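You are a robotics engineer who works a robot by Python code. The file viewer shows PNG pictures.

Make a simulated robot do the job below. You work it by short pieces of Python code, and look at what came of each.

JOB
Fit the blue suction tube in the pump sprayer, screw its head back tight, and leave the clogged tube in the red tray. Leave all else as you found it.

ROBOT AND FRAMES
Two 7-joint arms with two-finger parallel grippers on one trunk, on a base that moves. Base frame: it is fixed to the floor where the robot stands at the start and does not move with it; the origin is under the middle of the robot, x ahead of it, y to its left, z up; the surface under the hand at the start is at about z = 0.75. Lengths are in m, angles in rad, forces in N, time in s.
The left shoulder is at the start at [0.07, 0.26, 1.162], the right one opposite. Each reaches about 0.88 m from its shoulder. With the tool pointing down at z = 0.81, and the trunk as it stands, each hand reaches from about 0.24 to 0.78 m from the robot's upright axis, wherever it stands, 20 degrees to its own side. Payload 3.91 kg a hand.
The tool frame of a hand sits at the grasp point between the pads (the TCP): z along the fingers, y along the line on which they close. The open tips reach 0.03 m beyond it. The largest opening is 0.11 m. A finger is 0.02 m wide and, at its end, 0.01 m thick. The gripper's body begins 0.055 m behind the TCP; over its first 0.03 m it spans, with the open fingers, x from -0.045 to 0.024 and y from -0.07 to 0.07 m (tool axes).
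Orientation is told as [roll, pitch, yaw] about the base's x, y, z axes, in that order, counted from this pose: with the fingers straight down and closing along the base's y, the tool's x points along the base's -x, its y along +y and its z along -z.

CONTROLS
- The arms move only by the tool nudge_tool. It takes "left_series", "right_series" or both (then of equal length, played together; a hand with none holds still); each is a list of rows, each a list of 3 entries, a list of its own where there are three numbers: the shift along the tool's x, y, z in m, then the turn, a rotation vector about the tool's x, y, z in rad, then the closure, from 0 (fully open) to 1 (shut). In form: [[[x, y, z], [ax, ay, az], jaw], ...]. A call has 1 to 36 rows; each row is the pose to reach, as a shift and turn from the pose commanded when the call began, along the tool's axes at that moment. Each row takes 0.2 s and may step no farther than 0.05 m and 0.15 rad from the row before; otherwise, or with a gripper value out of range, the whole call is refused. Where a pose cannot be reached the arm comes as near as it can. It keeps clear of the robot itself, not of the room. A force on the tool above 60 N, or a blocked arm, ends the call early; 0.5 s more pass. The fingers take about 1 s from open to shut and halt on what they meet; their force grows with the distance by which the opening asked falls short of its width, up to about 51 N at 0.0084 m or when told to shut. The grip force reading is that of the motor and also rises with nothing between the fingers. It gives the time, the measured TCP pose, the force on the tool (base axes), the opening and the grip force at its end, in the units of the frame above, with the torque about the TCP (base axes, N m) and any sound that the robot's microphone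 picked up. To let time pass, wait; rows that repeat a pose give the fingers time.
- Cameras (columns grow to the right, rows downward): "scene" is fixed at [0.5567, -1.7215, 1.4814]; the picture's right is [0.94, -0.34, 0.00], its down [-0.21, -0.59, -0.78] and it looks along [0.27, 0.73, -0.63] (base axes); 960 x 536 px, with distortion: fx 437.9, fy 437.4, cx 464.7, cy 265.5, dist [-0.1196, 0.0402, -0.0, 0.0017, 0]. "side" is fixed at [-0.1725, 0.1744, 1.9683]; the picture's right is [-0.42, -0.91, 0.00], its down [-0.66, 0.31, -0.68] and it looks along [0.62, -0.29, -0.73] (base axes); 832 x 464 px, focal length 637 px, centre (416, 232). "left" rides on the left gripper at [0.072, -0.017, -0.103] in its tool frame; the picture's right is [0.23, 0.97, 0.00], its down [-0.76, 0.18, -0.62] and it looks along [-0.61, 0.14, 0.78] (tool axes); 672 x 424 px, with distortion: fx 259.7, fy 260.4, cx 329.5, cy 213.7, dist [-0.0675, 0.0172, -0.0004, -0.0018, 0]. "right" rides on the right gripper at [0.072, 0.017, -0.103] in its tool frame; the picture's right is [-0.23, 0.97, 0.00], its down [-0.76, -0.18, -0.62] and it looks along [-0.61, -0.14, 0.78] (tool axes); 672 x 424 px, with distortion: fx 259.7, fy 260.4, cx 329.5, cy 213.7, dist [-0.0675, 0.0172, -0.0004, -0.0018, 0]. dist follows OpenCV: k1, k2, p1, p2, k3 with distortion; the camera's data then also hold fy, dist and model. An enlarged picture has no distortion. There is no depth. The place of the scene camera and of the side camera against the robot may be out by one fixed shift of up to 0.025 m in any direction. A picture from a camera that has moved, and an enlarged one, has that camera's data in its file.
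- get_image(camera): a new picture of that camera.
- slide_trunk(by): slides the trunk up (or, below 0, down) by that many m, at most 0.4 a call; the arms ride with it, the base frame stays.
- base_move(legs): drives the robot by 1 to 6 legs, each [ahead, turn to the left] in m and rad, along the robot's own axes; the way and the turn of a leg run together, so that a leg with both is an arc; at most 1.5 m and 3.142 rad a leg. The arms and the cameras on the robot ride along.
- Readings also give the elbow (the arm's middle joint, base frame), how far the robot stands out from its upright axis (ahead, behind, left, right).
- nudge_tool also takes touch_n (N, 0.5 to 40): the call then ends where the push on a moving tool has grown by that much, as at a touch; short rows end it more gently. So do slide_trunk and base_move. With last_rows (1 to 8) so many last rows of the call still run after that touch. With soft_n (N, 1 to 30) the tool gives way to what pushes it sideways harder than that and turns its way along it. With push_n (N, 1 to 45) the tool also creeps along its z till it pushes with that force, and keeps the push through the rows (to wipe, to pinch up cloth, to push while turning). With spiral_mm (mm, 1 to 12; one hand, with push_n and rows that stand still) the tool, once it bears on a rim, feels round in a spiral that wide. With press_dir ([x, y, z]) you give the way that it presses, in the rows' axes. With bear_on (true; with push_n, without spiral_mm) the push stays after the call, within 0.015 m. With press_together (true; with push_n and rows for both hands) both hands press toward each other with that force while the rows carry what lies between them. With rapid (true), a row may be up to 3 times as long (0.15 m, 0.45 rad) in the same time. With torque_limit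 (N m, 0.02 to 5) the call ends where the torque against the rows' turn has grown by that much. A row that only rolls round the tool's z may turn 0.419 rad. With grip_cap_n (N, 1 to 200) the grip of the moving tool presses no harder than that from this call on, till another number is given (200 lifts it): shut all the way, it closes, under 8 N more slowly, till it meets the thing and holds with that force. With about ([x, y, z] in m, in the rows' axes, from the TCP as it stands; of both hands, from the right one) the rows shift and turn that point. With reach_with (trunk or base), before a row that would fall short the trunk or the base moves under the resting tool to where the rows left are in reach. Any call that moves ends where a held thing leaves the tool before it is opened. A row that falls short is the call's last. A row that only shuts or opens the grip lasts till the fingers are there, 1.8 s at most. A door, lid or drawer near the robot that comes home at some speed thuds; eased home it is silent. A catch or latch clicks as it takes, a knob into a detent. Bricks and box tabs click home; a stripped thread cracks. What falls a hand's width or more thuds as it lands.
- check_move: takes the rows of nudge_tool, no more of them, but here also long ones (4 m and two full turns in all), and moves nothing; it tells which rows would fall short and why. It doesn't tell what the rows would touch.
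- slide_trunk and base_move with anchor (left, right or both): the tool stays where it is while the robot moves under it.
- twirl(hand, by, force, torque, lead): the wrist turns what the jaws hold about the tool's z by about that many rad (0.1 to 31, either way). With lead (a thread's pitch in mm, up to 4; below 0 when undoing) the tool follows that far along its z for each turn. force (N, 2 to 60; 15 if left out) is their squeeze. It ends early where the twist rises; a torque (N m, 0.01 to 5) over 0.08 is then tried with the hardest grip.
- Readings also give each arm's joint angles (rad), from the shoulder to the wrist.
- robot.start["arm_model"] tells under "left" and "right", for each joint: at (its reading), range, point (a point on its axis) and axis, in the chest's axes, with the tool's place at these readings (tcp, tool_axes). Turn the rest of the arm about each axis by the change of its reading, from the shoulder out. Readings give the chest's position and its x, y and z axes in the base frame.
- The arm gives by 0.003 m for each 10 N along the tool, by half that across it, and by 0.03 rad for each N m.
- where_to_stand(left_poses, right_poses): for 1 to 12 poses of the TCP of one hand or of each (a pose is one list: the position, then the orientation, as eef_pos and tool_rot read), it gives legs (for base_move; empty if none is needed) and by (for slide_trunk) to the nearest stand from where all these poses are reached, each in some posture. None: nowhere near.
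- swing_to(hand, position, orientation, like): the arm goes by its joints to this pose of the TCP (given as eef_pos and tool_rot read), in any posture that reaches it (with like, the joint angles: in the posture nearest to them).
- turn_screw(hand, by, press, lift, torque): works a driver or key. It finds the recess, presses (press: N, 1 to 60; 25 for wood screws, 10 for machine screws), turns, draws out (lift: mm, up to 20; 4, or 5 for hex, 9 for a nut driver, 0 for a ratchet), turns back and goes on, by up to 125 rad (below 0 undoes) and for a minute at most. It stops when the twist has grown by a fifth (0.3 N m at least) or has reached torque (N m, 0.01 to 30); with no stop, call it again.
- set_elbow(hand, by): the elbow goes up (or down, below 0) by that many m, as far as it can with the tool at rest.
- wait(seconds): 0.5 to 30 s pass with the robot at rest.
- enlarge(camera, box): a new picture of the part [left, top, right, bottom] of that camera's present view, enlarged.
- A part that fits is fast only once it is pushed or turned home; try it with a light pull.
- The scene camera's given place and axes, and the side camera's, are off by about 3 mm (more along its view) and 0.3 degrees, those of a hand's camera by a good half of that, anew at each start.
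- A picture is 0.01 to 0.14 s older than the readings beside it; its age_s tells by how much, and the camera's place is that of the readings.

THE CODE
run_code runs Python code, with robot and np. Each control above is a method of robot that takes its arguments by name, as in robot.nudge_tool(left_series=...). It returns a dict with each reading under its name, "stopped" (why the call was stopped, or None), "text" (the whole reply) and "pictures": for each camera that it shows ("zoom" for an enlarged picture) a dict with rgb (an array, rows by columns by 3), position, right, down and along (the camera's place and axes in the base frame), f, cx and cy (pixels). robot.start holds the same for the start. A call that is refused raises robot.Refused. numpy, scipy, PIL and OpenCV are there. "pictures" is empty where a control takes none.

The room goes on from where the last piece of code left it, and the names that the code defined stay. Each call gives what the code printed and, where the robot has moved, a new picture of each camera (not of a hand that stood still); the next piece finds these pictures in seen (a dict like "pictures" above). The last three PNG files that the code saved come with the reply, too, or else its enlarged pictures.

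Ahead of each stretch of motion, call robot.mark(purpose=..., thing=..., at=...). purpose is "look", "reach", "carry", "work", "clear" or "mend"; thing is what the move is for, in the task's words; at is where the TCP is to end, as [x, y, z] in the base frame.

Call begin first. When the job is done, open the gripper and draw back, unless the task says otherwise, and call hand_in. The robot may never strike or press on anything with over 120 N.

Request:
begin()

```text
The code runs in /workdir/runs/start0.
t: 0.0
left_eef_pos: [0.5805, 0.252, 1.0896]
left_tool_rot: [-0.001, 0.001, 0.0]
left_wrist_force: [-0.6, 0.5, -0.1]
left_torque: [0.0, 0.01, -0.01]
left_width: 0.1102
left_grasp_force: 0.0
left_joint angles: [2.168, 0.407, -2.039, 1.415, -1.459, 0.567, 2.48]
left_elbow: [0.3725, 0.3842, 1.3538]
right_eef_pos: [0.5931, -0.2215, 1.0352]
right_tool_rot: [0.0, 0.0, -0.001]
right_wrist_force: [-1.3, -0.1, -0.3]
right_torque: [0.02, 0.0, -0.01]
right_width: 0.1098
right_grasp_force: 0.0
right_joint angles: [2.012, 0.375, -1.932, 1.393, -1.459, 0.435, 2.539]
right_elbow: [0.4043, -0.3712, 1.3078]
trunk travel left (down, up): [-0.672, 0.268]
robot x, y, heading: [0.0003, -0.0002, 0.003]
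stands out: [0.646, 0.284, 0.466, 0.452]
chest position: [-0.0008, -0.0007, 1.1621]
chest axes: [[1.0, 0.0, -0.0002], [0.0, 1.0, 0.0], [0.0002, 0.0, 1.0]]
at 0 s; pictures: scene, right, left, side
```

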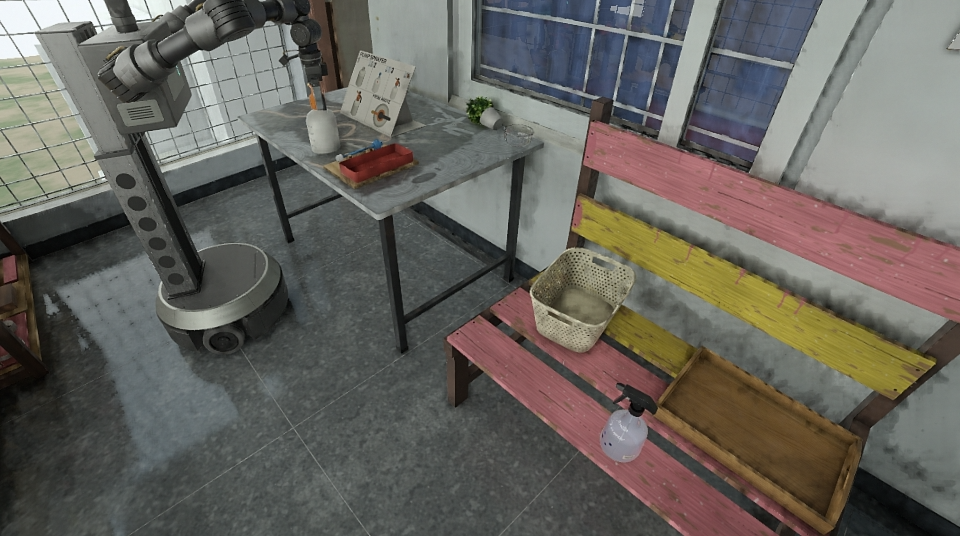

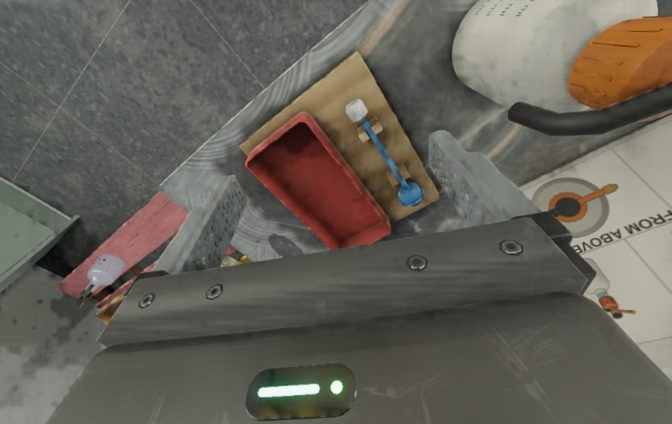

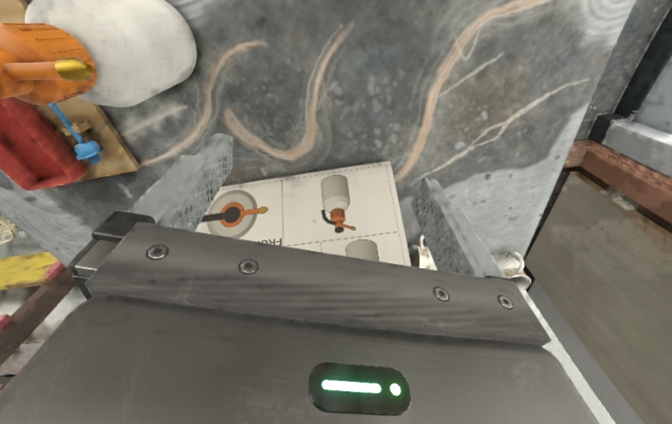

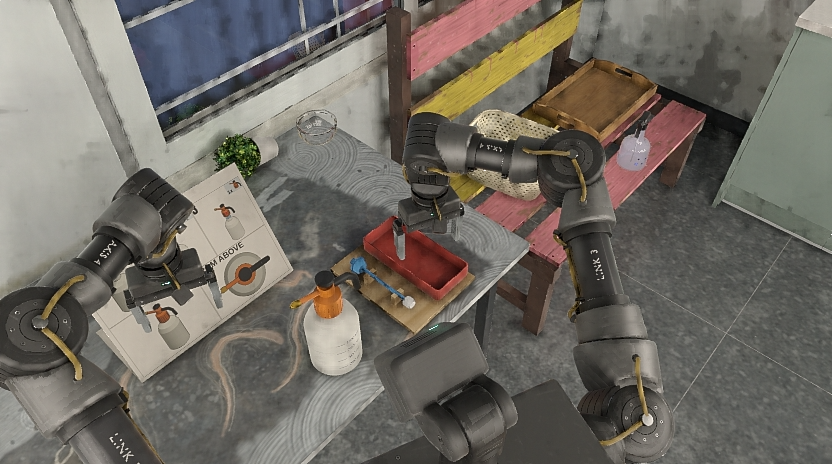

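```python
from PIL import Image
def sv(p,n): Image.fromarray(p['rgb']).save(n)
def zoom(cam,box,n):
    r=robot.enlarge(camera=cam,box=box); p=r['pictures']['zoom']; sv(p,n); return p
z1=zoom('scene',[330,40,430,145],'a.png')
z2=zoom('side',[270,235,430,385],'b.png')
z3=zoom('scene',[290,75,420,195],'c.png')
print({k:v for k,v in z1.items() if k!='rgb'}, z1['rgb'].shape)
print(robot.start.keys()); print(robot.start['arm_model'])
```

```text
{'position': array([ 0.5567, -1.7215,  1.4814]), 'right': array([ 0.9394, -0.3427,  0.    ]), 'down': array([-0.2147, -0.5887, -0.7793]), 'along': array([ 0.2671,  0.7322, -0.6266]), 'f': 2069.3, 'cx': 895.7, 'cy': 1113.5, 'age_s': 0.07} (538, 960, 3)
dict_keys(['stopped', 'text', 't', 'left_eef_pos', 'left_tool_rot', 'left_wrist_force', 'left_torque', 'left_width', 'left_grasp_force', 'left_joint angles', 'left_elbow', 'right_eef_pos', 'right_tool_rot', 'right_wrist_force', 'right_torque', 'right_width', 'right_grasp_force', 'right_joint angles', 'right_elbow', 'trunk travel left (down, up)', 'robot x, y, heading', 'stands out', 'chest position', 'chest axes', 'pictures', 'arm_model'])
{'left': {'at': [2.167, 0.40614, -2.03907, 1.41476, -1.45997, 0.56671, 2.48099], 'range': [[-1.15192, 2.96706], [-0.40143, 2.56563], [-2.56563, 2.56563], [0.03491, 2.51327], [-1.46608, 1.46608], [-2.00713, 2.00713], [-3.00197, 3.00197]], 'point': [[0.0698, 0.1878, 0.0001], [0.0698, 0.2601, 0.0001], [0.156, 0.305, 0.0587], [0.3743, 0.3842, 0.1899], [0.5473, 0.2266, 0.1849], [0.5802, 0.2521, 0.1195], [0.5802, 0.2521, 0.0645]], 'axis': [[0.0, -1.0, 0.0], [-0.5616, 0.0, 0.8274], [-0.7601, -0.3951, -0.5159], [0.3536, 0.4147, -0.8385], [-0.6661, -0.5177, -0.5369], [-0.6136, 0.7896, -0.0002], [-0.0002, 0.0, 1.0]], 'slides': [False, False, False, False, False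, False, False], 'tcp': [0.5803, 0.2521, -0.0705], 'tool_axes': [[-1.0, 0.0, -0.0002], [0.0, 1.0, 0.0], [0.0002, 0.0, -1.0]]}, 'right': {'at': [2.01149, 0.37507, -1.93173, 1.39347, -1.45997, 0.43494, 2.53876], 'range': [[-1.15192, 2.96706], [-0.40143, 2.56563], [-2.56563, 2.56563], [0.03491, 2.51327], [-1.46608, 1.46608], [-2.00713, 2.00713], [-3.00197, 3.00197]], 'point': [[0.0698, -0.1878, 0.0001], [0.0698, -0.2602, 0.0001], [0.1653, -0.3018, 0.0452], [0.4025, -0.3718, 0.145], [0.5653, -0.2039, 0.1348], [0.5922, -0.2224, 0.0645], [0.5922, -0.2224, 0.0095]], 'axis': [[0.0, -1.0, 0.0], [0.4268, 0.0, -0.9043], [0.8415, -0.3664, 0.3971], [-0.2823, 0.3286, 0.9013], [0.747, -0.5142, 0.4214], [0.567, 0.8237, 0.0001], [0.0002, 0.0, -1.0]], 'slides': [False, False, False, False, False, False, False], 'tcp': [0.5922, -0.2224, -0.1255], 'tool_axes': [[-1.0, -0.0001, -0.0002], [-0.0001, 1.0, 0.0], [0.0002, 0.0, -1.0]]}}
at 0 s; pictures: a.png, b.png, c.png
```

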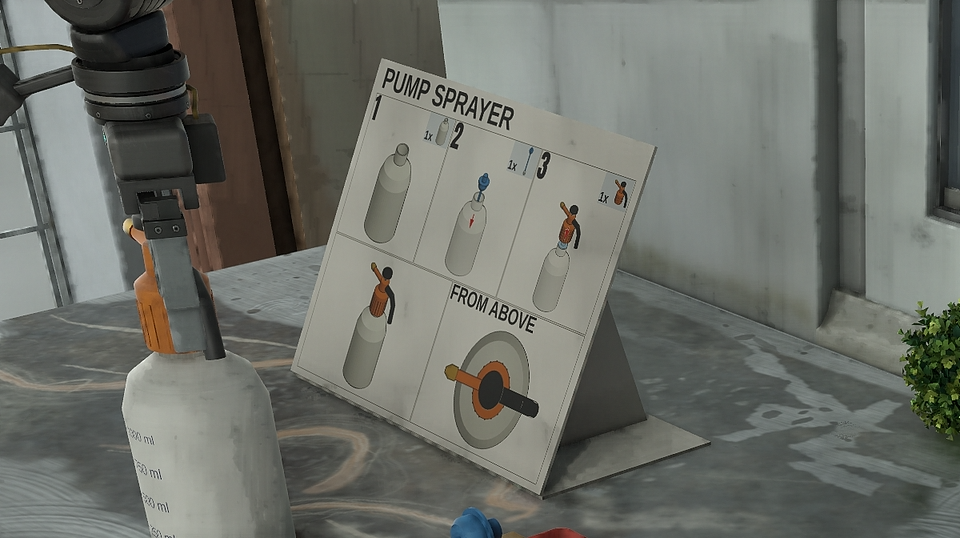

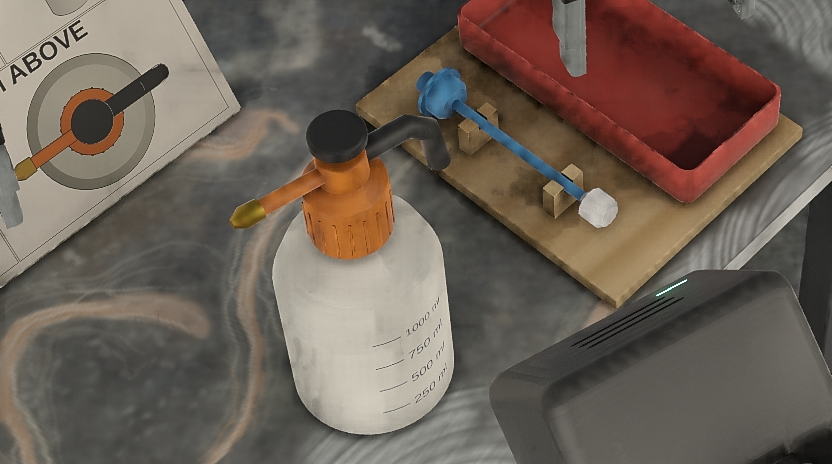

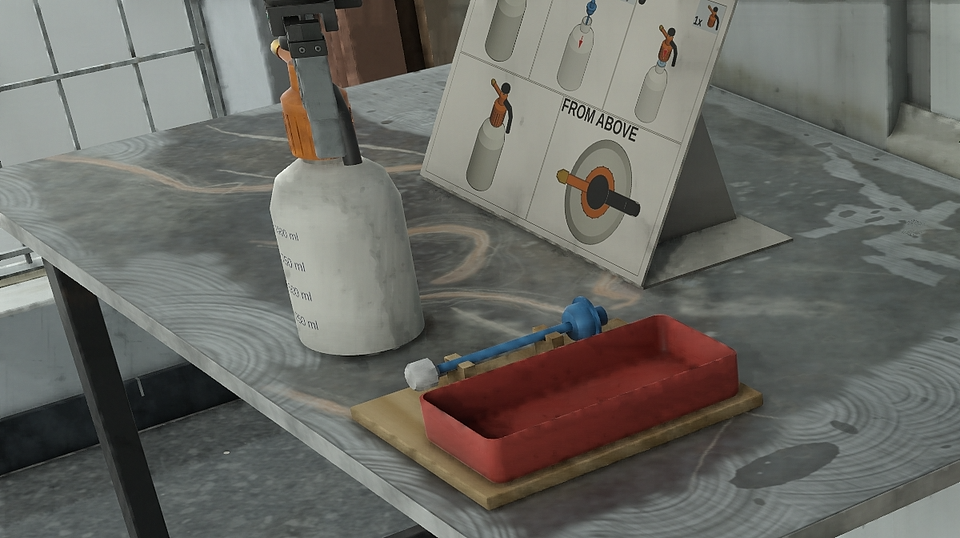

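```python
z4=zoom('scene',[362,62,406,104],'a.png')
z5=zoom('side',[335,245,425,315],'b.png')
z6=zoom('right',[320,80,450,220],'c.png')
```

```text
at 0 s; pictures: a.png, b.png, c.png
```

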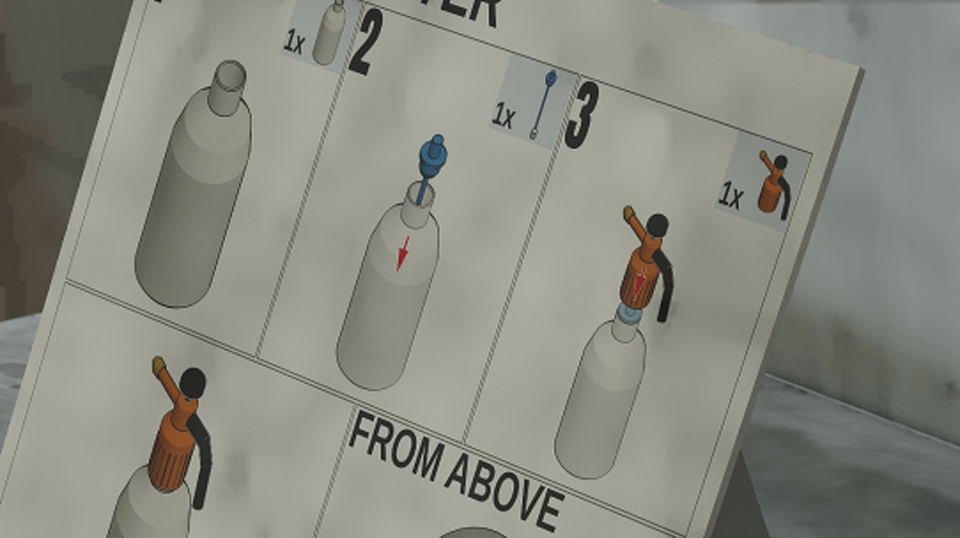

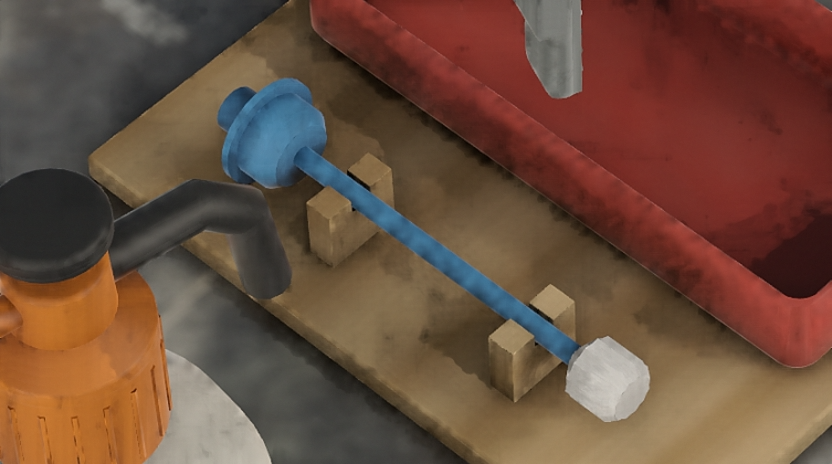

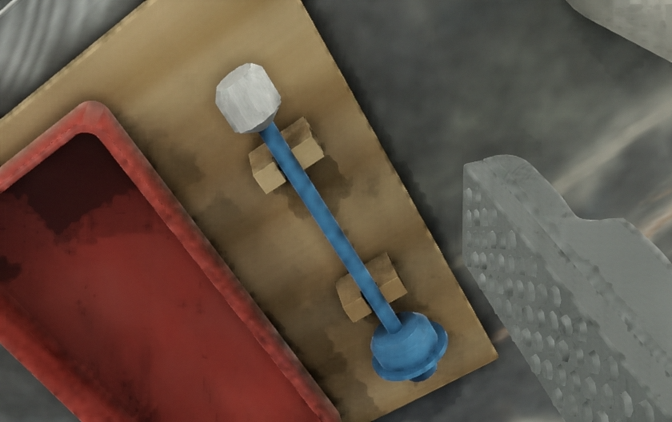

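```python
z7=zoom('side',[280,260,375,330],'a.png')
z8=zoom('left',[0,0,220,190],'b.png')
z9=zoom('right',[440,0,672,150],'c.png')
```

```text
at 0 s; pictures: a.png, b.png, c.png
```

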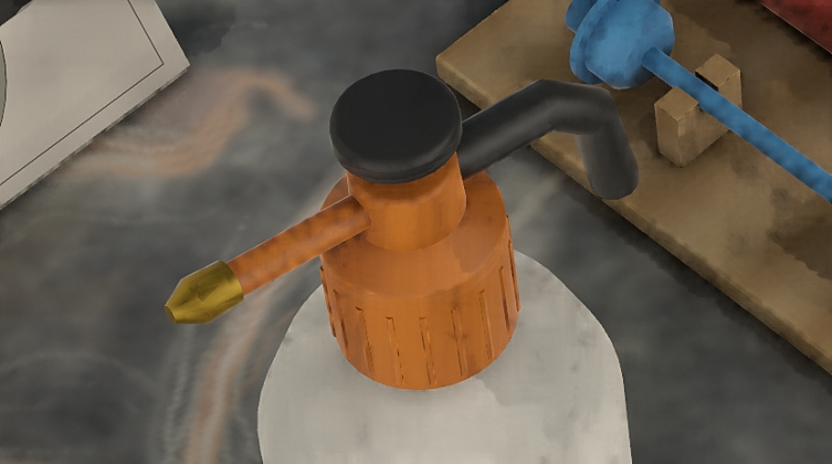

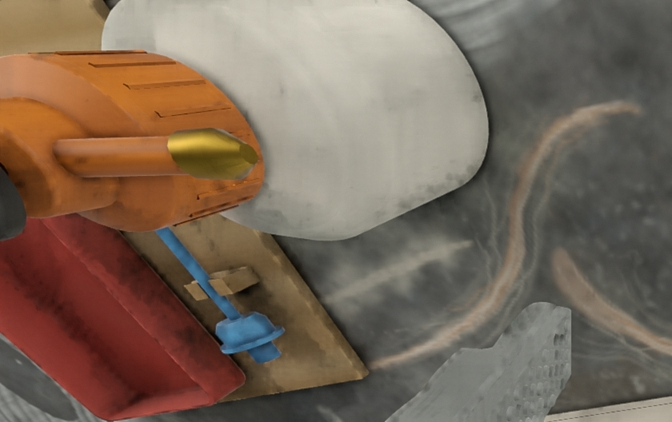

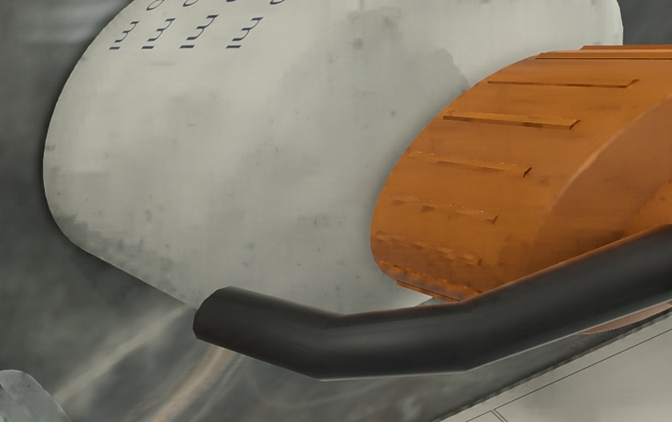

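```python
import cv2
from scipy.spatial.transform import Rotation as Rot
np.set_printoptions(precision=4,suppress=True,linewidth=160)
def ray(p,u,v):
    if p.get('dist') is not None and np.any(np.array(p['dist'])!=0):
        K=np.array([[p['f'],0,p['cx']],[0,p.get('fy',p['f']),p['cy']],[0,0,1.]])
        x,y=cv2.undistortPoints(np.array([[[u,v]]],float),K,np.array(p['dist'],float)).ravel()
    else: x,y=(u-p['cx'])/p['f'],(v-p['cy'])/p['f']
    d=x*np.array(p['right'])+y*np.array(p['down'])+np.array(p['along'])
    return np.array(p['position'],float),d/np.linalg.norm(d)
def proj(p,X):
    X=np.atleast_2d(np.array(X,float))-p['position']
    c=np.stack([X@p['right'],X@p['down'],X@p['along']],1)
    K=np.array([[p['f'],0,p['cx']],[0,p.get('fy',p['f']),p['cy']],[0,0,1.]])
    d=np.array(p['dist'],float) if p.get('dist') is not None else np.zeros(5)
    return cv2.projectPoints(c,np.zeros(3),np.zeros(3),K,d)[0].reshape(-1,2)
def tri(*obs):
    A=np.zeros((3,3));b=np.zeros(3);R=[ray(*o) for o in obs]
    for o,d in R:
        M=np.eye(3)-np.outer(d,d);A+=M;b+=M@o
    X=np.linalg.solve(A,b)
    return X,np.array([np.linalg.norm(np.cross(X-o,d)) for o,d in R])
def onz(p,u,v,z):
    o,d=ray(p,u,v);return o+d*(z-o[2])/d[2]
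S=robot.start['pictures']
for k in S: print(k,{a:b for a,b in S[k].items() if a!='rgb'})
# board corner (far left)
print('board corner R+L',tri((z6,497,355),(z8,368,373)))
print('board corner R+side',tri((z6,497,355),(z5,89,158)))
print('board corner L+side',tri((z8,368,373),(z5,89,158)))
print('filter R+side',tri((z6,248,98),(z5,608,379)))
print('filter R+scene',tri((z6,248,98),(z3,421,375)))
print('filter side+scene',tri((z5,608,379),(z3,421,375)))
print('tube/plug R+L',tri((z6,394,327),(z8,235,317)))
print('tube/plug R+side',tri((z6,394,327),(z5,302,157)))
print('tube/plug R+scene',tri((z6,394,327),(z3,567,326)))
print('nozzle tip L+side',tri((z8,250,155),(z7,169,315)))
```

```text
scene {'position': array([ 0.5567, -1.7215,  1.4814]), 'right': array([ 0.9394, -0.3427,  0.    ]), 'down': array([-0.2147, -0.5887, -0.7793]), 'along': array([ 0.2671,  0.7322, -0.6266]), 'f': 437.9, 'cx': 464.7, 'cy': 265.5, 'fy': 437.4, 'dist': array([-0.1196,  0.0402, -0.    ,  0.0017,  0.    ]), 'model': 'radial', 'age_s': 0.07}
right {'position': array([ 0.519 , -0.2053,  1.1386]), 'right': array([ 0.228 ,  0.9737, -0.0013]), 'down': array([ 0.7611, -0.1774,  0.6239]), 'along': array([ 0.6073, -0.1433, -0.7815]), 'f': 259.7, 'cx': 329.5, 'cy': 213.7, 'fy': 260.4, 'dist': array([-0.0675,  0.0172, -0.0004, -0.0018,  0.    ]), 'model': 'radial', 'age_s': 0.031}
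left {'position': array([0.5081, 0.237 , 1.1931]), 'right': array([-0.2283,  0.9736,  0.001 ]), 'down': array([0.7621, 0.1781, 0.6223]), 'along': array([ 0.6058,  0.1428, -0.7827]), 'f': 259.7, 'cx': 329.5, 'cy': 213.7, 'fy': 260.4, 'dist': array([-0.0675,  0.0172, -0.0004, -0.0018,  0.    ]), 'model': 'radial', 'age_s': 0.035}
side {'position': array([-0.1725,  0.1744,  1.9683]), 'right': array([-0.4182, -0.9083,  0.    ]), 'down': array([-0.6629,  0.3052, -0.6836]), 'along': array([ 0.621 , -0.2859, -0.7298]), 'f': 637.4, 'cx': 416.0, 'cy': 232.0, 'age_s': 0.09}
board corner R+L (array([ 0.8246, -0.0696,  0.7524]), array([0.0026, 0.0026]))
board corner R+side (array([ 0.8491, -0.061 ,  0.7319]), array([0.0037, 0.0037]))
board corner L+side (array([ 0.8054, -0.0501,  0.783 ]), array([0.0048, 0.0048]))
filter R+side (array([ 0.6385, -0.1888,  0.7779]), array([0.0076, 0.0076]))
filter R+scene (array([ 0.6267, -0.195 ,  0.8077]), array([0.003, 0.003]))
filter side+scene (array([ 0.6299, -0.177 ,  0.8005]), array([0.0007, 0.0007]))
tube/plug R+L (array([ 0.7696, -0.1364,  0.7847]), array([0.0002, 0.0002]))
tube/plug R+side (array([ 0.7962, -0.1294,  0.7551]), array([0.0045, 0.0045]))
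tube/plug R+scene (array([ 0.7605, -0.1393,  0.8066]), array([0.0051, 0.0051]))
nozzle tip L+side (array([0.5695, 0.0904, 1.0066]), array([0.0006, 0.0006]))
at 0 s; pictures: none, as the robot has not moved
```

```python
zr1=zoom('right',[230,40,390,170],'a.png')
zs1=zoom('scene',[320,135,425,195],'b.png')
zd1=zoom('side',[325,210,485,340],'c.png')
```

```text
at 0 s; pictures: a.png, b.png, c.png
```

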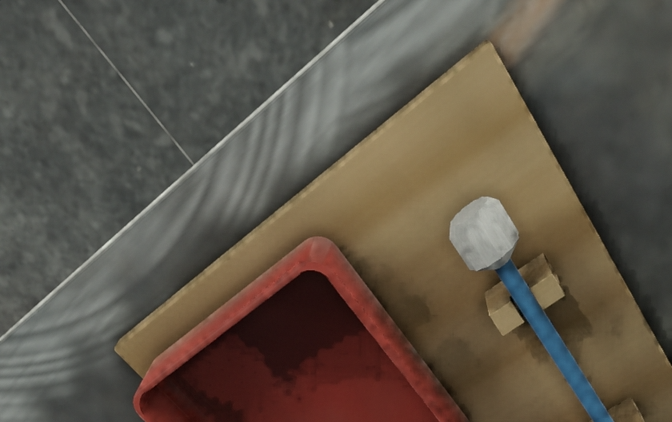

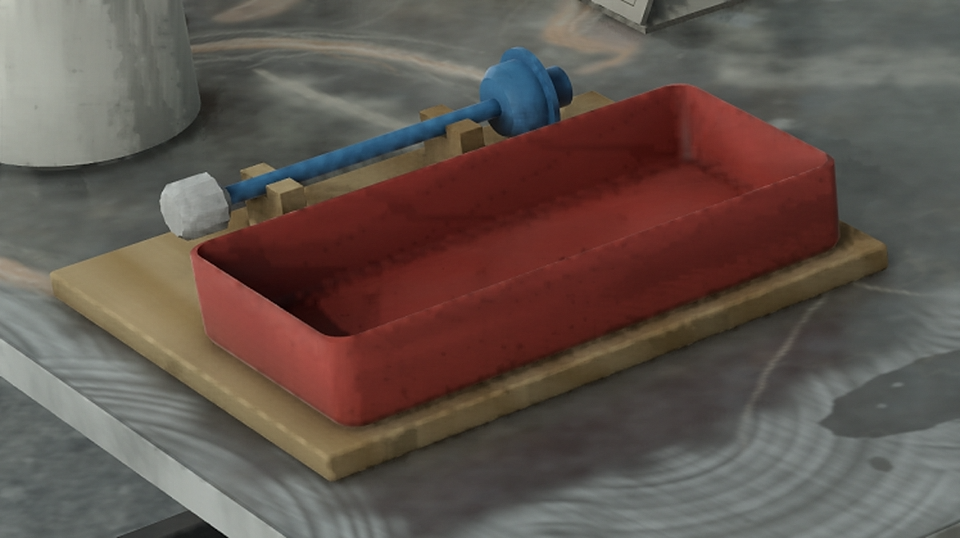

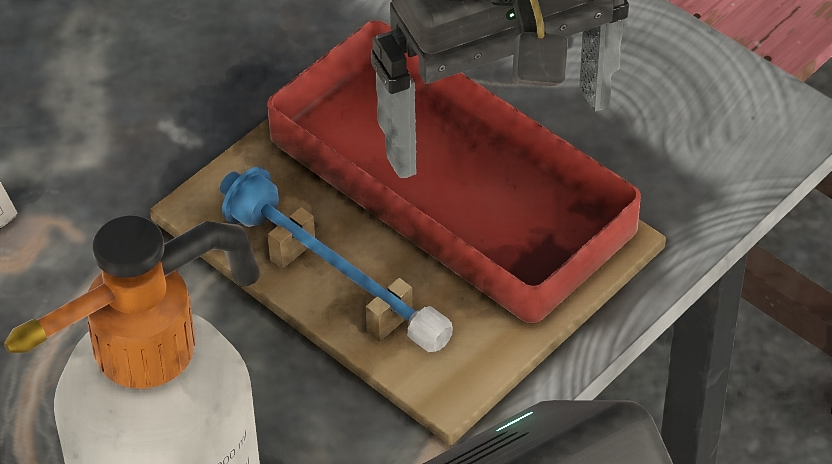

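```python
zl2=zoom('left',[190,140,420,270],'a.png')
zd2=zoom('side',[90,230,310,395],'b.png')
zr2=zoom('right',[500,110,672,260],'c.png')
```

```text
at 0 s; pictures: a.png, b.png, c.png
```

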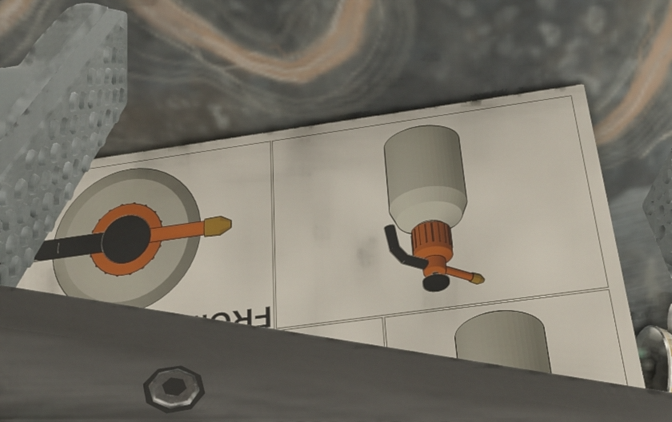

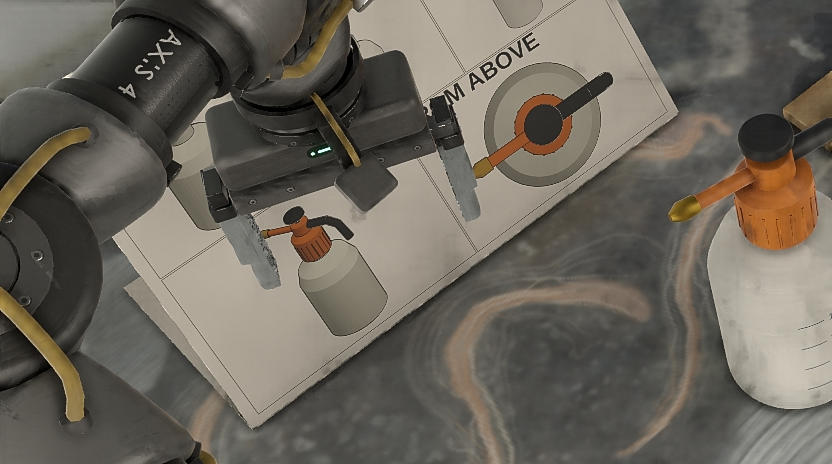

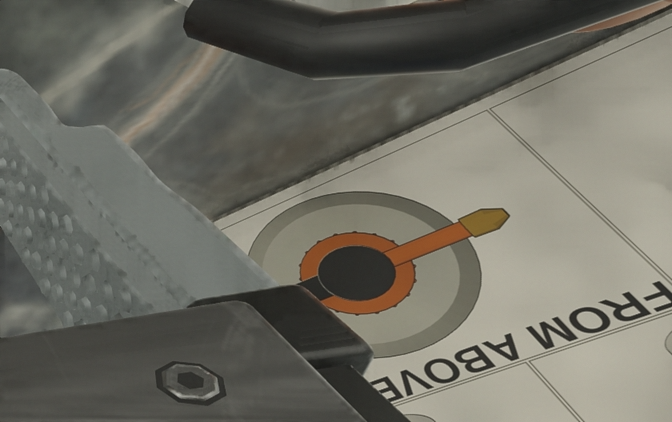

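```python
from scipy.optimize import least_squares
for p in (z1,z3,z4,zs1): p['cam']='scene'
for p in (z2,z5,z7,zd1,zd2): p['cam']='side'
for p in (z6,z9,zr1,zr2): p['cam']='right'
for p in (z8,zl2): p['cam']='left'
OBS={
'card_knob':[(zl2,127,239),(zr2,357,273),(zd2,543,124),(z1,490.5,390)],
'card_noz':[(zl2,231,225),(zr2,509,214),(zd2,473.5,173.5),(z1,445,369.5)],
'card_T':[(zl2,271.5,141),(zr2,489,110),(zd2,476,250),(z1,412,423)],
'card_c':[(zl2,571,96),(zd2,259,413),(z1,297,365)],
'board_fl':[(z6,497,355),(z8,367,371),(z5,89,158),(zs1,592,91)],
'board_nl':[(zr1,490,42),(zs1,51,273),(zd1,452,437)],
'board_nr':[(zr1,115,348),(zs1,331,458),(zd1,665,237)],
'tubeplug':[(z6,394,327),(z8,235,317),(z5,302,157),(zs1,494,108)],
'filter':[(zr1,483,233),(z5,608,379),(zs1,195,205)],
'noz':[(z8,250,155),(z7,169,315)],
}
names=list(OBS); cams=['scene','side','left','right']
def adj(p,c):
    q=dict(p); R=Rot.from_rotvec(c[3:]).as_matrix()
    q['position']=p['position']+c[:3]
    for k in('right','down','along'): q[k]=R@p[k]
    return q
def res(x):
    sh=x[:3]; C={c:x[3+6*i:9+6*i].copy() for i,c in enumerate(cams)}
    r=[]
    for c in cams:
        s=1 if c in('scene','side') else .55
        r+=list(C[c][:3]/(0.003*s))+list(C[c][3:]/(0.004*s))
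        if s==1: C[c][:3]+=sh
    r+=list(sh/0.02)
    P=x[27:].reshape(-1,3)
    for n,X in zip(names,P):
        for p,u,v in OBS[n]:
            r+=list((proj(adj(p,C[p['cam']]),X)[0]-[u,v])/1.5)
    return np.array(r)
x0=np.r_[np.zeros(27),np.concatenate([tri(*OBS[n])[0] for n in names])]
sol=least_squares(res,x0,x_scale=0.003); x=sol.x
print('cost',sol.cost,'shift',x[:3])
CAL={c:x[3+6*i:9+6*i].copy() for i,c in enumerate(cams)}
for c in cams: print(c,CAL[c])
for c in('scene','side'): CAL[c][:3]+=x[:3]
for n,X in zip(names,x[27:].reshape(-1,3)): print(n,X)
print(np.round(sol.fun[27:],1))
```

```text
cost 17.57931633698122 shift [-0.0009 -0.0178 -0.0069]
scene [-0.0008 -0.0006 -0.0014 -0.002   0.0028 -0.0011]
side [ 0.0008  0.0002  0.0012  0.0027  0.0013 -0.0018]
left [-0.0006 -0.0008  0.001  -0.0019 -0.0018  0.0001]
right [ 0.0006  0.001  -0.0009 -0.0005 -0.0001  0.0013]
card_knob [0.8493 0.1251 0.8108]
card_noz [0.8206 0.1906 0.8124]
card_T [0.7848 0.2063 0.7614]
card_c [0.7044 0.3893 0.7647]
board_fl [ 0.8217 -0.0704  0.76  ]
board_nl [ 0.5662 -0.1792  0.7616]
board_nr [ 0.6526 -0.3799  0.7595]
tubeplug [ 0.7675 -0.1358  0.7876]
filter [ 0.6295 -0.1941  0.7889]
noz [0.5761 0.0734 0.9884]
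[-0.1 -0.4  0.1  0.  -0.2 -0.1  0.3 -0.  -0.8 -0.4 -0.4 -0.2 -1.3  0.4  0.2 -0.9  0.4  0.3 -0.3  0.2  0.4  0.6 -0.4 -0.5  0.5 -0.4  0.1 -0.6  0.2  0.2  0.8
  0.  -2.   3.2 -0.1  0.8 -0.4  1.1 -0.6 -0.5  0.3 -0.1 -1.  -0.3  0.5  0.6 -0.3  0.1  0.6  0.2  0.4 -0.1  0.9 -0.9  0.6 -0.4  0.2 -0.4  0.1  0.   0.1  0.
  0.1 -0.   0.3 -0.4  0.  -0.4]
at 0 s; pictures: none, as the robot has not moved
```

```python
def zoom(cam,box,n=None):
    r=robot.enlarge(camera=cam,box=[int(b) for b in box]); p=r['pictures']['zoom']; p['cam']=cam
    if n: sv(p,n)
    return p
def C(p):
    return adj(p,CAL[p['cam']]) if p['cam'] in('scene','side') else p
def C0(p): return adj(p,CAL[p['cam']])
zb1=zoom('scene',[270,78,380,160],'a.png')
zb2=zoom('side',[280,262,380,382],'b.png')
print(zb1['rgb'].shape,zb1['f'],zb2['f'])
zb3=zoom('scene',[295,78,345,118],'c.png')
```

```text
(538, 960, 3) 2628.3 2464.7
at 0 s; pictures: a.png, b.png, c.png
```

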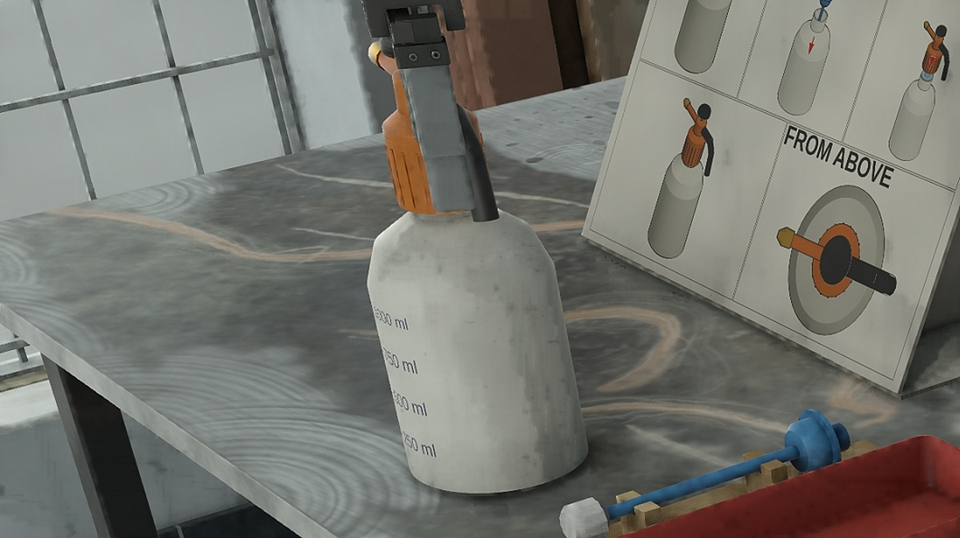

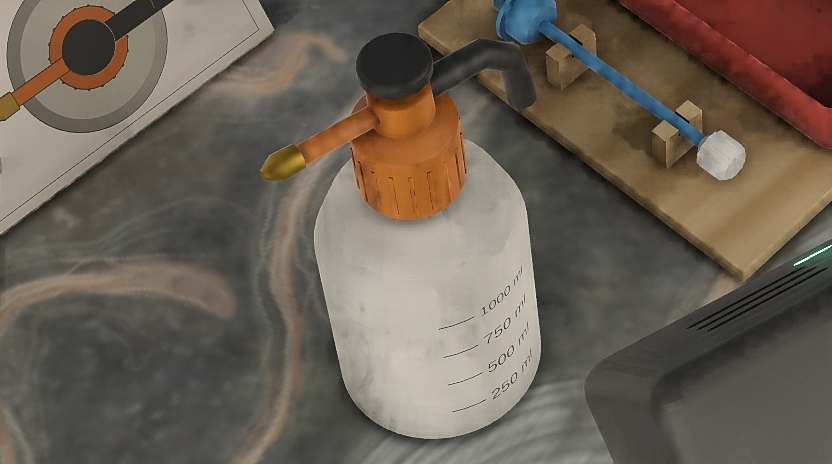

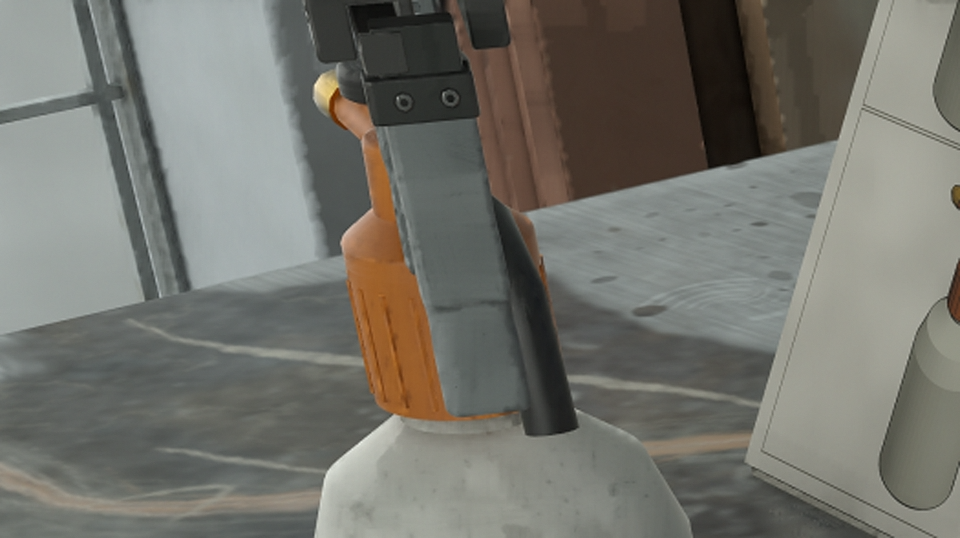

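```python
def side_d(p,u,v,c):
    o,d=ray(p,u,v); n=np.array([-d[1],d[0]])/np.hypot(d[0],d[1]); return abs(n@(c-o[:2]))
def circ_d(p,u,v,c,z): return np.linalg.norm(onz(p,u,v,z)[:2]-c)
body_side=[(zb1,369,295),(zb1,408,465),(zb1,557,275),(zb1,587,440),(zb2,316,255),(zb2,342,375),(zb2,528,220),(zb2,540,335),(z8,400,218),(z8,450,194),(z9,120,269),(z9,170,294)]
body_bot=[(zb1,440,489),(zb1,480,493),(zb1,530,487),(zb1,570,471),(zb2,380,425),(zb2,430,438),(zb2,480,428),(zb2,520,398),(z8,488,120),(z8,470,50),(z8,480,165),(z9,44,160),(z9,60,85),(z9,55,218)]
cap_side=[(zb3,344,260),(zb3,374,395),(zb3,538,245),(z7,321,257),(z7,333,330),(z7,508,222),(z7,520,300),(z9,560,52)]
cap_bot=[(z7,360,372),(z7,420,390),(z7,480,371),(z7,510,338),(zb3,400,414),(zb3,440,421),(z9,371,230),(z9,400,148),(z9,460,92),(z8,262,165),(z8,240,105)]
cap_top=[(z7,360,289),(z7,410,297),(z7,470,277),(zb3,375,263),(zb3,400,264),(z9,560,190),(z9,620,130)]
knob_top=[(z7,397,70),(z7,350,87),(z7,440,83),(z7,395,158),(z7,335,115),(z7,456,112)]
def r2(x):
    c=x[:2];r=[]
    r+=[side_d(C0(p),u,v,c)-x[2] for p,u,v in body_side]
    r+=[circ_d(C0(p),u,v,c,x[3])-x[2] for p,u,v in body_bot]
    r+=[side_d(C0(p),u,v,c)-x[4] for p,u,v in cap_side]
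    r+=[circ_d(C0(p),u,v,c,x[5])-x[4] for p,u,v in cap_bot]
    r+=[circ_d(C0(p),u,v,c,x[6])-x[4] for p,u,v in cap_top]
    r+=[circ_d(C0(p),u,v,c,x[7])-x[8] for p,u,v in knob_top]
    return np.array(r)*1000
s=least_squares(r2,[.6,0,.055,.75,.028,.91,.955,1.0,.017],loss='soft_l1');print(s.x,np.round(s.fun,1))
B=s.x[:2]
print('handle end',tri((C0(zb3),551,430),(C0(z7),615,185),(C0(z9),210,313)))
print('handle bend',tri((C0(z7),598,108),(C0(z9),330,347)),tri((C0(z7),545,103),(C0(z9),465,335)))
print('nozzle',tri((C0(z7),232,280),(C0(z8),178,155)),tri((C0(z7),360,212),(C0(z8),60,158)))
for uv in [(324,477),(315,532),(635,437),(690,520),(400,420)]:
    o,d=ray(C0(zb3),*uv); t=((B-o[:2])@d[:2])/(d[:2]@d[:2]); X=o+t*d; print(uv,np.linalg.norm(X[:2]-B),X[2])
print('stem r',side_d(C0(z7),466,195,B),side_d(C0(z7),347,180,B),'knob r',side_d(C0(z7),330,125,B),side_d(C0(z7),462,122,B))
# table corners
for uv in [(238,117),(380,214),(545,141)]: print(onz(adj(S['scene'],CAL['scene']),*uv,0.75))
print('card',[onz(C0(z1),*uv,0.75) for uv in [(290,372),(542,499),(711,445)]], tri((C0(z1),657,146),(adj(S['side'],CAL['side']),233,163)))
print('tray',tri((C0(zs1),194,250),(C0(zd1),534,290)),tri((C0(zs1),343,340),(C0(zd1),638,192)),tri((C0(zs1),678,85),(C0(zd1),269,102)),tri((C0(zs1),832,159),(C0(zd1),372,21)))
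```

```text
[ 0.594  -0.0028  0.0572  0.7565  0.0284  0.9237  0.9695  1.0189  0.0166] [ 0.1  1.1  0.2 -0.9 -0.7  0.  -0.2 -0.9  2.6  2.4 -0.2 -0.7  0.2  0.1  0.2 -0.8  0.  -0.3 -0.4 -0.8  0.5  5.1  0.4 -0.8  1.4 -0.9 -1.  -0.8  0.2 -1.2 -0.5
  0.1  0.3 -1.3 -0.4  0.2  0.  -0.3 -1.9 -0.3  0.2  2.4  1.   0.9  2.7 -0.5 -0.1  0.4  0.1 -0.8  1.5  1.1 -0.2 -0.3  0.7 -0.5 -0.5  1.9]
handle end (array([ 0.6123, -0.0724,  0.9296]), array([0.0018, 0.0014, 0.0015]))
handle bend (array([ 0.6097, -0.0685,  0.9699]), array([0.0001, 0.0001])) (array([ 0.6061, -0.0516,  0.9846]), array([0.0005, 0.0005]))
nozzle (array([0.5799, 0.0532, 0.9908]), array([0.0012, 0.0012])) (array([0.5908, 0.0115, 0.9873]), array([0.0015, 0.0015]))
(324, 477) 0.04735120012692361 0.9028205416155888
(315, 532) 0.05366107350945381 0.8868126708174708
(635, 437) 0.04570498497861162 0.904456844494112
(690, 520) 0.05725415759727145 0.8775486458583215
(400, 420) 0.021785640407265053 0.9169057364953521
stem r 0.0174782485888904 0.015700114981253874 knob r 0.017568483795240557 0.019520315383475435
[0.2127 0.5796 0.75  ]
[ 0.702  -0.5701  0.75  ]
[ 1.4534 -0.2454  0.75  ]
card [array([0.6982, 0.4165, 0.75  ]), array([0.8646, 0.0144, 0.75  ]), array([1.0389, 0.0837, 0.75  ])] (array([1.0038, 0.0731, 1.0125]), array([0.0015, 0.0015]))
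tray (array([ 0.622 , -0.2639,  0.8007]), array([0.0003, 0.0003])) (array([ 0.6666, -0.3633,  0.8002]), array([0., 0.])) (array([ 0.8447, -0.1698,  0.8008]), array([0.0007, 0.0007])) (array([ 0.8888, -0.266 ,  0.7995]), array([0.0001, 0.0001]))
at 0 s; pictures: none, as the robot has not moved
```

```python
AM=robot.start['arm_model']
def fk(h,q):
    m=AM[h];R=np.eye(3);t=np.zeros(3);P=[];A=[]
    for i in range(7):
        p=np.array(m['point'][i]);a=np.array(m['axis'][i]);a=a/np.linalg.norm(a)
        P.append(R@p+t);A.append(R@a)
        th=q[i]-m['at'][i];K=np.array([[0,-a[2],a[1]],[a[2],0,-a[0]],[-a[1],a[0],0]])
        Ri=np.eye(3)+np.sin(th)*K+(1-np.cos(th))*K@K
        t=t+R@(p-Ri@p);R=R@Ri
    return R@np.array(m['tcp'])+t,R@np.array(m['tool_axes']).T,np.array(P),np.array(A)
def ik(h,p,Rt,q0,it=60,center=0.0):
    lo,hi=np.array(AM[h]['range']).T;q=np.array(q0,float)
    for k in range(it):
        x,R,P,A=fk(h,q);e=np.r_[p-x,0.3*Rot.from_matrix(Rt@R.T).as_rotvec()]
        if np.linalg.norm(e)<2e-4 and (center==0 or k>it-15):break
        J=np.r_[np.cross(A,x-P).T,0.3*A.T];w=np.ones(7)
        for _ in range(3):
            Jw=J*w;Ji=Jw.T@np.linalg.inv(Jw@Jw.T+1e-4*np.eye(6));dq=Ji@e
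            bad=((q+dq<lo)&(q<=lo+1e-6))|((q+dq>hi)&(q>=hi-1e-6))
            if not bad.any():break
            w[bad]=0
        if center and k<it-15:
            g=np.exp(-(q-lo)/0.25)-np.exp(-(hi-q)/0.25);dq=dq+center*(np.eye(7)-np.linalg.pinv(J)@J)@g
        dq*=min(1,0.3/np.abs(dq).max());q=np.clip(q+dq,lo,hi)
    return q,np.linalg.norm(e),np.minimum(q-lo,hi-q).min()
def Rz(a): return Rot.from_euler('z',a).as_matrix()
R0=np.diag([-1.,1,-1])
def Rdown(yaw): return Rz(yaw)@R0
def Rside(phi,up):  # fingers toward azimuth phi, raised by 'up'; camera side up
    z=np.array([np.cos(phi)*np.cos(up),np.sin(phi)*np.cos(up),np.sin(up)]);y=np.array([np.sin(phi),-np.cos(phi),0]);return np.c_[np.cross(y,z),y,z]
def rpy2R(r): return Rot.from_euler('xyz',r).as_matrix()@R0
def R2rpy(R): return Rot.from_matrix(R@R0.T).as_euler('xyz')
def tochest(st,p,R):
    M=Rz(st[2]);return M.T@(np.array(p)-[st[0],st[1],st[3]]),M.T@R
D=np.radians
tdir=np.array([0.7675-0.6295,-0.1358+0.1941,0]);tdir/=np.linalg.norm(tdir);tphi=np.arctan2(tdir[1],tdir[0]);print(np.degrees(tphi))
qR=np.array(AM['right']['at']);qL=np.array(AM['left']['at'])
def B3(z): return np.array([B[0],B[1],z])
import time;t0=time.time()
seed=np.array([0.5,0.5,-1.0,1.8,0,0,-0.5])
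for st in [(0.17,0,0,1.162),(0.12,0.018,0.3,1.162),(0.08,0.016,0.4,1.162),(0.05,0.013,0.5,1.162),(0.08,0.016,0.4,1.1)]:
    print('stand',st)
    q,e,m=ik('left',*tochest(st,B3(0.97),Rdown(np.pi)),np.r_[qL[:6],0],center=.5);print(' Lhead',np.round(q,2),round(e,4),round(m,2))
    q,e,m=ik('left',*tochest(st,B3(1.04),Rdown(np.pi)),q,center=.5);print(' Lup',np.round(q,2),round(e,4),round(m,2))
    for n,p in [('tray',[0.833,-0.233,0.80]),('blue',[0.795,-0.124,0.805])]:
        q,e,m=ik('right',*tochest(st,p,Rside(tphi,-np.pi/2)),np.r_[qR[:6],-1],center=.5);print(' ',n,np.round(q,2),round(e,4),round(m,2))
    for phi in (45,65,85):
        for n,z,up in [('hold',0.9,8),('nub',0.965,0),('top',1.16,0)]:
            R=Rside(D(phi),D(up));q,e,m=ik('right',*tochest(st,B3(z)-0.018*R[:,2],R),seed,center=.5);print(' ',phi,n,np.round(q,2),round(e,4),round(m,2),'elbow',fk('right',q)[2][3])
print(time.time()-t0)
```

```text
22.90229628476082
stand (0.17, 0, 0, 1.162)
 Lhead [ 2.1  -0.04 -1.98  1.91 -0.99  0.36  0.38] 0.0 0.36
 Lup [ 2.26 -0.02 -1.95  1.89 -0.98  0.53  0.37] 0.0 0.38
  tray [ 1.58  0.19 -2.16  0.85 -1.11  0.37 -1.22] 0.0 0.36
  blue [ 1.61  0.07 -2.13  1.06 -1.1   0.3  -0.92] 0.0 0.37
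  45 hold [ 0.39  0.56 -1.45  2.18  0.68 -0.22 -2.85] 0.0 0.15 elbow [ 0.2    -0.4352 -0.3106]
  45 nub [ 0.05  0.3  -0.66  2.42 -0.14 -0.67 -2.79] 0.0 0.09 elbow [ 0.1136 -0.3534 -0.3653]
  45 top [ 1.48  0.57 -1.42  2.51 -0.21 -1.14 -1.47] 0.0463 0.0 elbow [ 0.4049 -0.4369 -0.0253]
  65 hold [ 0.55  0.7  -1.39  2.09  0.29  0.02 -2.49] 0.0 0.42 elbow [ 0.2354 -0.4794 -0.262 ]
  65 nub [ 0.62  0.72 -1.2   2.32  0.02 -0.32 -2.32] 0.0 0.2 elbow [ 0.2548 -0.4885 -0.2403]
  65 top [ 1.56  0.77 -1.56  2.51 -0.   -0.6  -1.58] 0.0038 0.0 elbow [ 0.3631 -0.5012 -0.0036]
  85 hold [ 0.75  0.71 -1.44  1.92  0.07  0.39 -2.29] 0.0 0.59 elbow [ 0.2816 -0.4843 -0.2214]
  85 nub [ 0.86  0.77 -1.31  2.13 -0.15  0.15 -2.13] 0.0 0.39 elbow [ 0.2977 -0.5008 -0.1851]
  85 top [ 1.27  0.77 -1.12  2.31 -0.32 -0.01 -1.58] 0.0 0.2 elbow [ 0.3507 -0.5045 -0.0742]
stand (0.12, 0.018, 0.3, 1.162)
 Lhead [ 1.83 -0.4  -1.65  1.2  -1.47  0.28 -0.26] 0.0082 0.0
 Lup [ 2.07 -0.4  -1.76  1.22 -1.34  0.56 -0.22] 0.0084 0.0
  tray [ 1.6   0.66 -2.11  1.05 -1.12  0.27 -1.22] 0.0 0.35
  blue [ 1.64  0.54 -2.11  1.28 -1.1   0.19 -0.9 ] 0.0 0.37
  45 hold [-0.01  0.74 -0.95  2.28  0.62 -0.14 -2.85] 0.0 0.15 elbow [ 0.0858 -0.4973 -0.296 ]
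  45 nub [-0.14  0.52 -0.37  2.51 -0.   -0.59 -2.72] 0.0032 0.0 elbow [ 0.0504 -0.4377 -0.335 ]
  45 top [ 1.61  1.11 -1.68  2.51  0.11 -0.84 -1.64] 0.0831 0.0 elbow [ 0.2657 -0.5854  0.0056]
  65 hold [ 0.25  0.98 -1.12  2.17  0.44  0.1  -2.48] 0.0 0.34 elbow [ 0.1409 -0.5589 -0.2232]
  65 nub [ 0.3   1.07 -0.93  2.4   0.21 -0.23 -2.34] 0.0 0.11 elbow [ 0.1477 -0.5798 -0.1895]
  65 top [ 1.55  1.26 -1.56  2.51  0.   -0.36 -1.58] 0.0314 0.0 elbow [ 0.2144 -0.6112 -0.0025]
  85 hold [ 0.49  1.04 -1.22  2.    0.22  0.46 -2.27] 0.0 0.51 elbow [ 0.1805 -0.5725 -0.1852]
  85 nub [ 0.59  1.15 -1.09  2.21  0.02  0.22 -2.13] 0.0 0.3 elbow [ 0.1813 -0.5948 -0.1405]
  85 top [ 1.03  1.24 -0.88  2.41 -0.24  0.08 -1.56] 0.0 0.11 elbow [ 0.2057 -0.6099 -0.0582]
stand (0.08, 0.016, 0.4, 1.162)
 Lhead [ 1.82 -0.4  -1.68  1.14 -1.47  0.37 -0.44] 0.0679 0.0
 Lup [ 2.18 -0.4  -1.95  1.29 -0.99  0.71 -0.15] 0.0622 0.0
  tray [ 1.57  0.72 -2.12  0.89 -1.13  0.33 -1.32] 0.0 0.34
  blue [ 1.62  0.63 -2.11  1.17 -1.11  0.23 -0.99] 0.0 0.35
  45 hold [-0.04  0.81 -0.87  2.25  0.67 -0.12 -2.77] 0.0 0.23 elbow [ 0.0789 -0.5193 -0.2773]
  45 nub [-0.18  0.58 -0.23  2.49 -0.   -0.57 -2.63] 0.0 0.02 elbow [ 0.0413 -0.4625 -0.3199]
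  45 top [ 1.51  1.25 -1.52  2.51  0.   -0.79 -1.59] 0.0681 0.0 elbow [ 0.2166 -0.6102 -0.0066]
  65 hold [ 0.19  1.06 -1.04  2.13  0.51  0.14 -2.41] 0.0 0.39 elbow [ 0.1242 -0.5764 -0.2029]
  65 nub [ 0.26  1.19 -0.91  2.36  0.31 -0.16 -2.29] 0.0 0.16 elbow [ 0.1298 -0.602  -0.154 ]
  65 top [ 1.52  1.41 -1.52  2.51 -0.   -0.34 -1.58] 0.0163 0.0 elbow [ 0.1615 -0.6286 -0.0032]
  85 hold [ 0.41  1.12 -1.14  1.95  0.3   0.51 -2.21] 0.0 0.56 elbow [ 0.1584 -0.5884 -0.1689]
  85 nub [ 0.52  1.25 -1.04  2.16  0.11  0.29 -2.1 ] 0.0 0.36 elbow [ 0.1546 -0.6115 -0.1162]
  85 top [ 0.91  1.37 -0.8   2.34 -0.17  0.16 -1.57] 0.0 0.17 elbow [ 0.1594 -0.6268 -0.0418]
stand (0.05, 0.013, 0.5, 1.162)
 Lhead [ 1.83 -0.4  -1.71  1.14 -1.45  0.45 -0.54] 0.1319 0.0
 Lup [ 2.08 -0.4  -1.79  1.19 -1.27  0.67 -0.42] 0.1162 0.0
  tray [ 1.56  0.8  -2.13  0.79 -1.13  0.39 -1.39] 0.0 0.33
  blue [ 1.62  0.74 -2.11  1.12 -1.12  0.24 -1.05] 0.0 0.34
  45 hold [-0.14  0.87 -0.74  2.23  0.7  -0.1  -2.71] 0.0 0.28 elbow [ 0.0574 -0.5357 -0.2608]
  45 nub [-0.25  0.73 -0.21  2.48  0.17 -0.52 -2.6 ] 0.0 0.04 elbow [ 0.0286 -0.5063 -0.286 ]
  45 top [ 1.49  1.42 -1.49  2.51  0.01 -0.72 -1.59] 0.0611 0.0 elbow [ 0.1557 -0.63   -0.0048]
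  65 hold [ 0.07  1.13 -0.95  2.1   0.59  0.18 -2.36] 0.0 0.41 elbow [ 0.1017 -0.5916 -0.1824]
  65 nub [ 0.16  1.31 -0.88  2.33  0.46 -0.1  -2.25] 0.0 0.18 elbow [ 0.1083 -0.6194 -0.1167]
  65 top [ 0.9   1.56 -0.9   2.51 -0.   -0.31 -1.58] 0.0078 0.0 elbow [ 0.1054 -0.6382 -0.0036]
  85 hold [ 0.3   1.2  -1.05  1.92  0.4   0.55 -2.16] 0.0 0.6 elbow [ 0.1323 -0.6028 -0.1512]
  85 nub [ 0.41  1.37 -1.    2.12  0.23  0.35 -2.06] 0.0 0.39 elbow [ 0.126  -0.6254 -0.0873]
  85 top [ 0.78  1.54 -0.76  2.31 -0.02  0.23 -1.58] 0.0 0.21 elbow [ 0.1083 -0.6378 -0.0071]
stand (0.08, 0.016, 0.4, 1.1)
 Lhead [ 1.92 -0.4  -1.57  1.12 -1.47  0.33 -0.41] 0.055 0.0
 Lup [ 2.25 -0.4  -1.85  1.17 -1.21  0.81 -0.31] 0.0611 0.0
  tray [ 1.73  0.74 -2.19  0.99 -1.2   0.37 -1.29] 0.0 0.27
  blue [ 1.78  0.64 -2.17  1.26 -1.16  0.3  -0.95] 0.0 0.3
  45 hold [-0.19  0.65 -0.41  2.41  0.27 -0.32 -2.76] 0.0 0.1 elbow [ 0.0401 -0.4788 -0.3089]
  45 nub [ 0.    0.8  -0.39  2.51  0.14 -0.65 -2.5 ] 0.0327 0.0 elbow [ 0.0989 -0.5231 -0.2723]
  45 top [ 2.7   1.03 -2.57  2.51 -0.02 -0.74 -1.07] 0.0596 0.0 elbow [ 0.1821 -0.5757  0.1789]
  65 hold [ 0.19  1.12 -0.91  2.29  0.43  0.   -2.37] 0.0 0.23 elbow [ 0.123  -0.59   -0.1802]
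  65 nub [ 0.34  1.25 -0.81  2.47  0.21 -0.28 -2.13] 0.0 0.05 elbow [ 0.137  -0.6126 -0.1243]
  65 top [ 2.49  1.34 -2.31  2.51 -0.04 -0.34 -1.31] 0.0104 0.0 elbow [ 0.1528 -0.6232  0.074 ]
  85 hold [ 0.44  1.2  -1.04  2.09  0.24  0.41 -2.14] 0.0 0.42 elbow [ 0.1532 -0.6025 -0.1413]
  85 nub [ 0.6   1.32 -0.95  2.25  0.04  0.23 -1.96] 0.0 0.26 elbow [ 0.1523 -0.6199 -0.089 ]
  85 top [ 1.12  1.35 -0.76  2.33 -0.31  0.17 -1.39] 0.0 0.19 elbow [ 0.1737 -0.6245 -0.0249]
1.2028539180755615
at 0 s; pictures: none, as the robot has not moved
```

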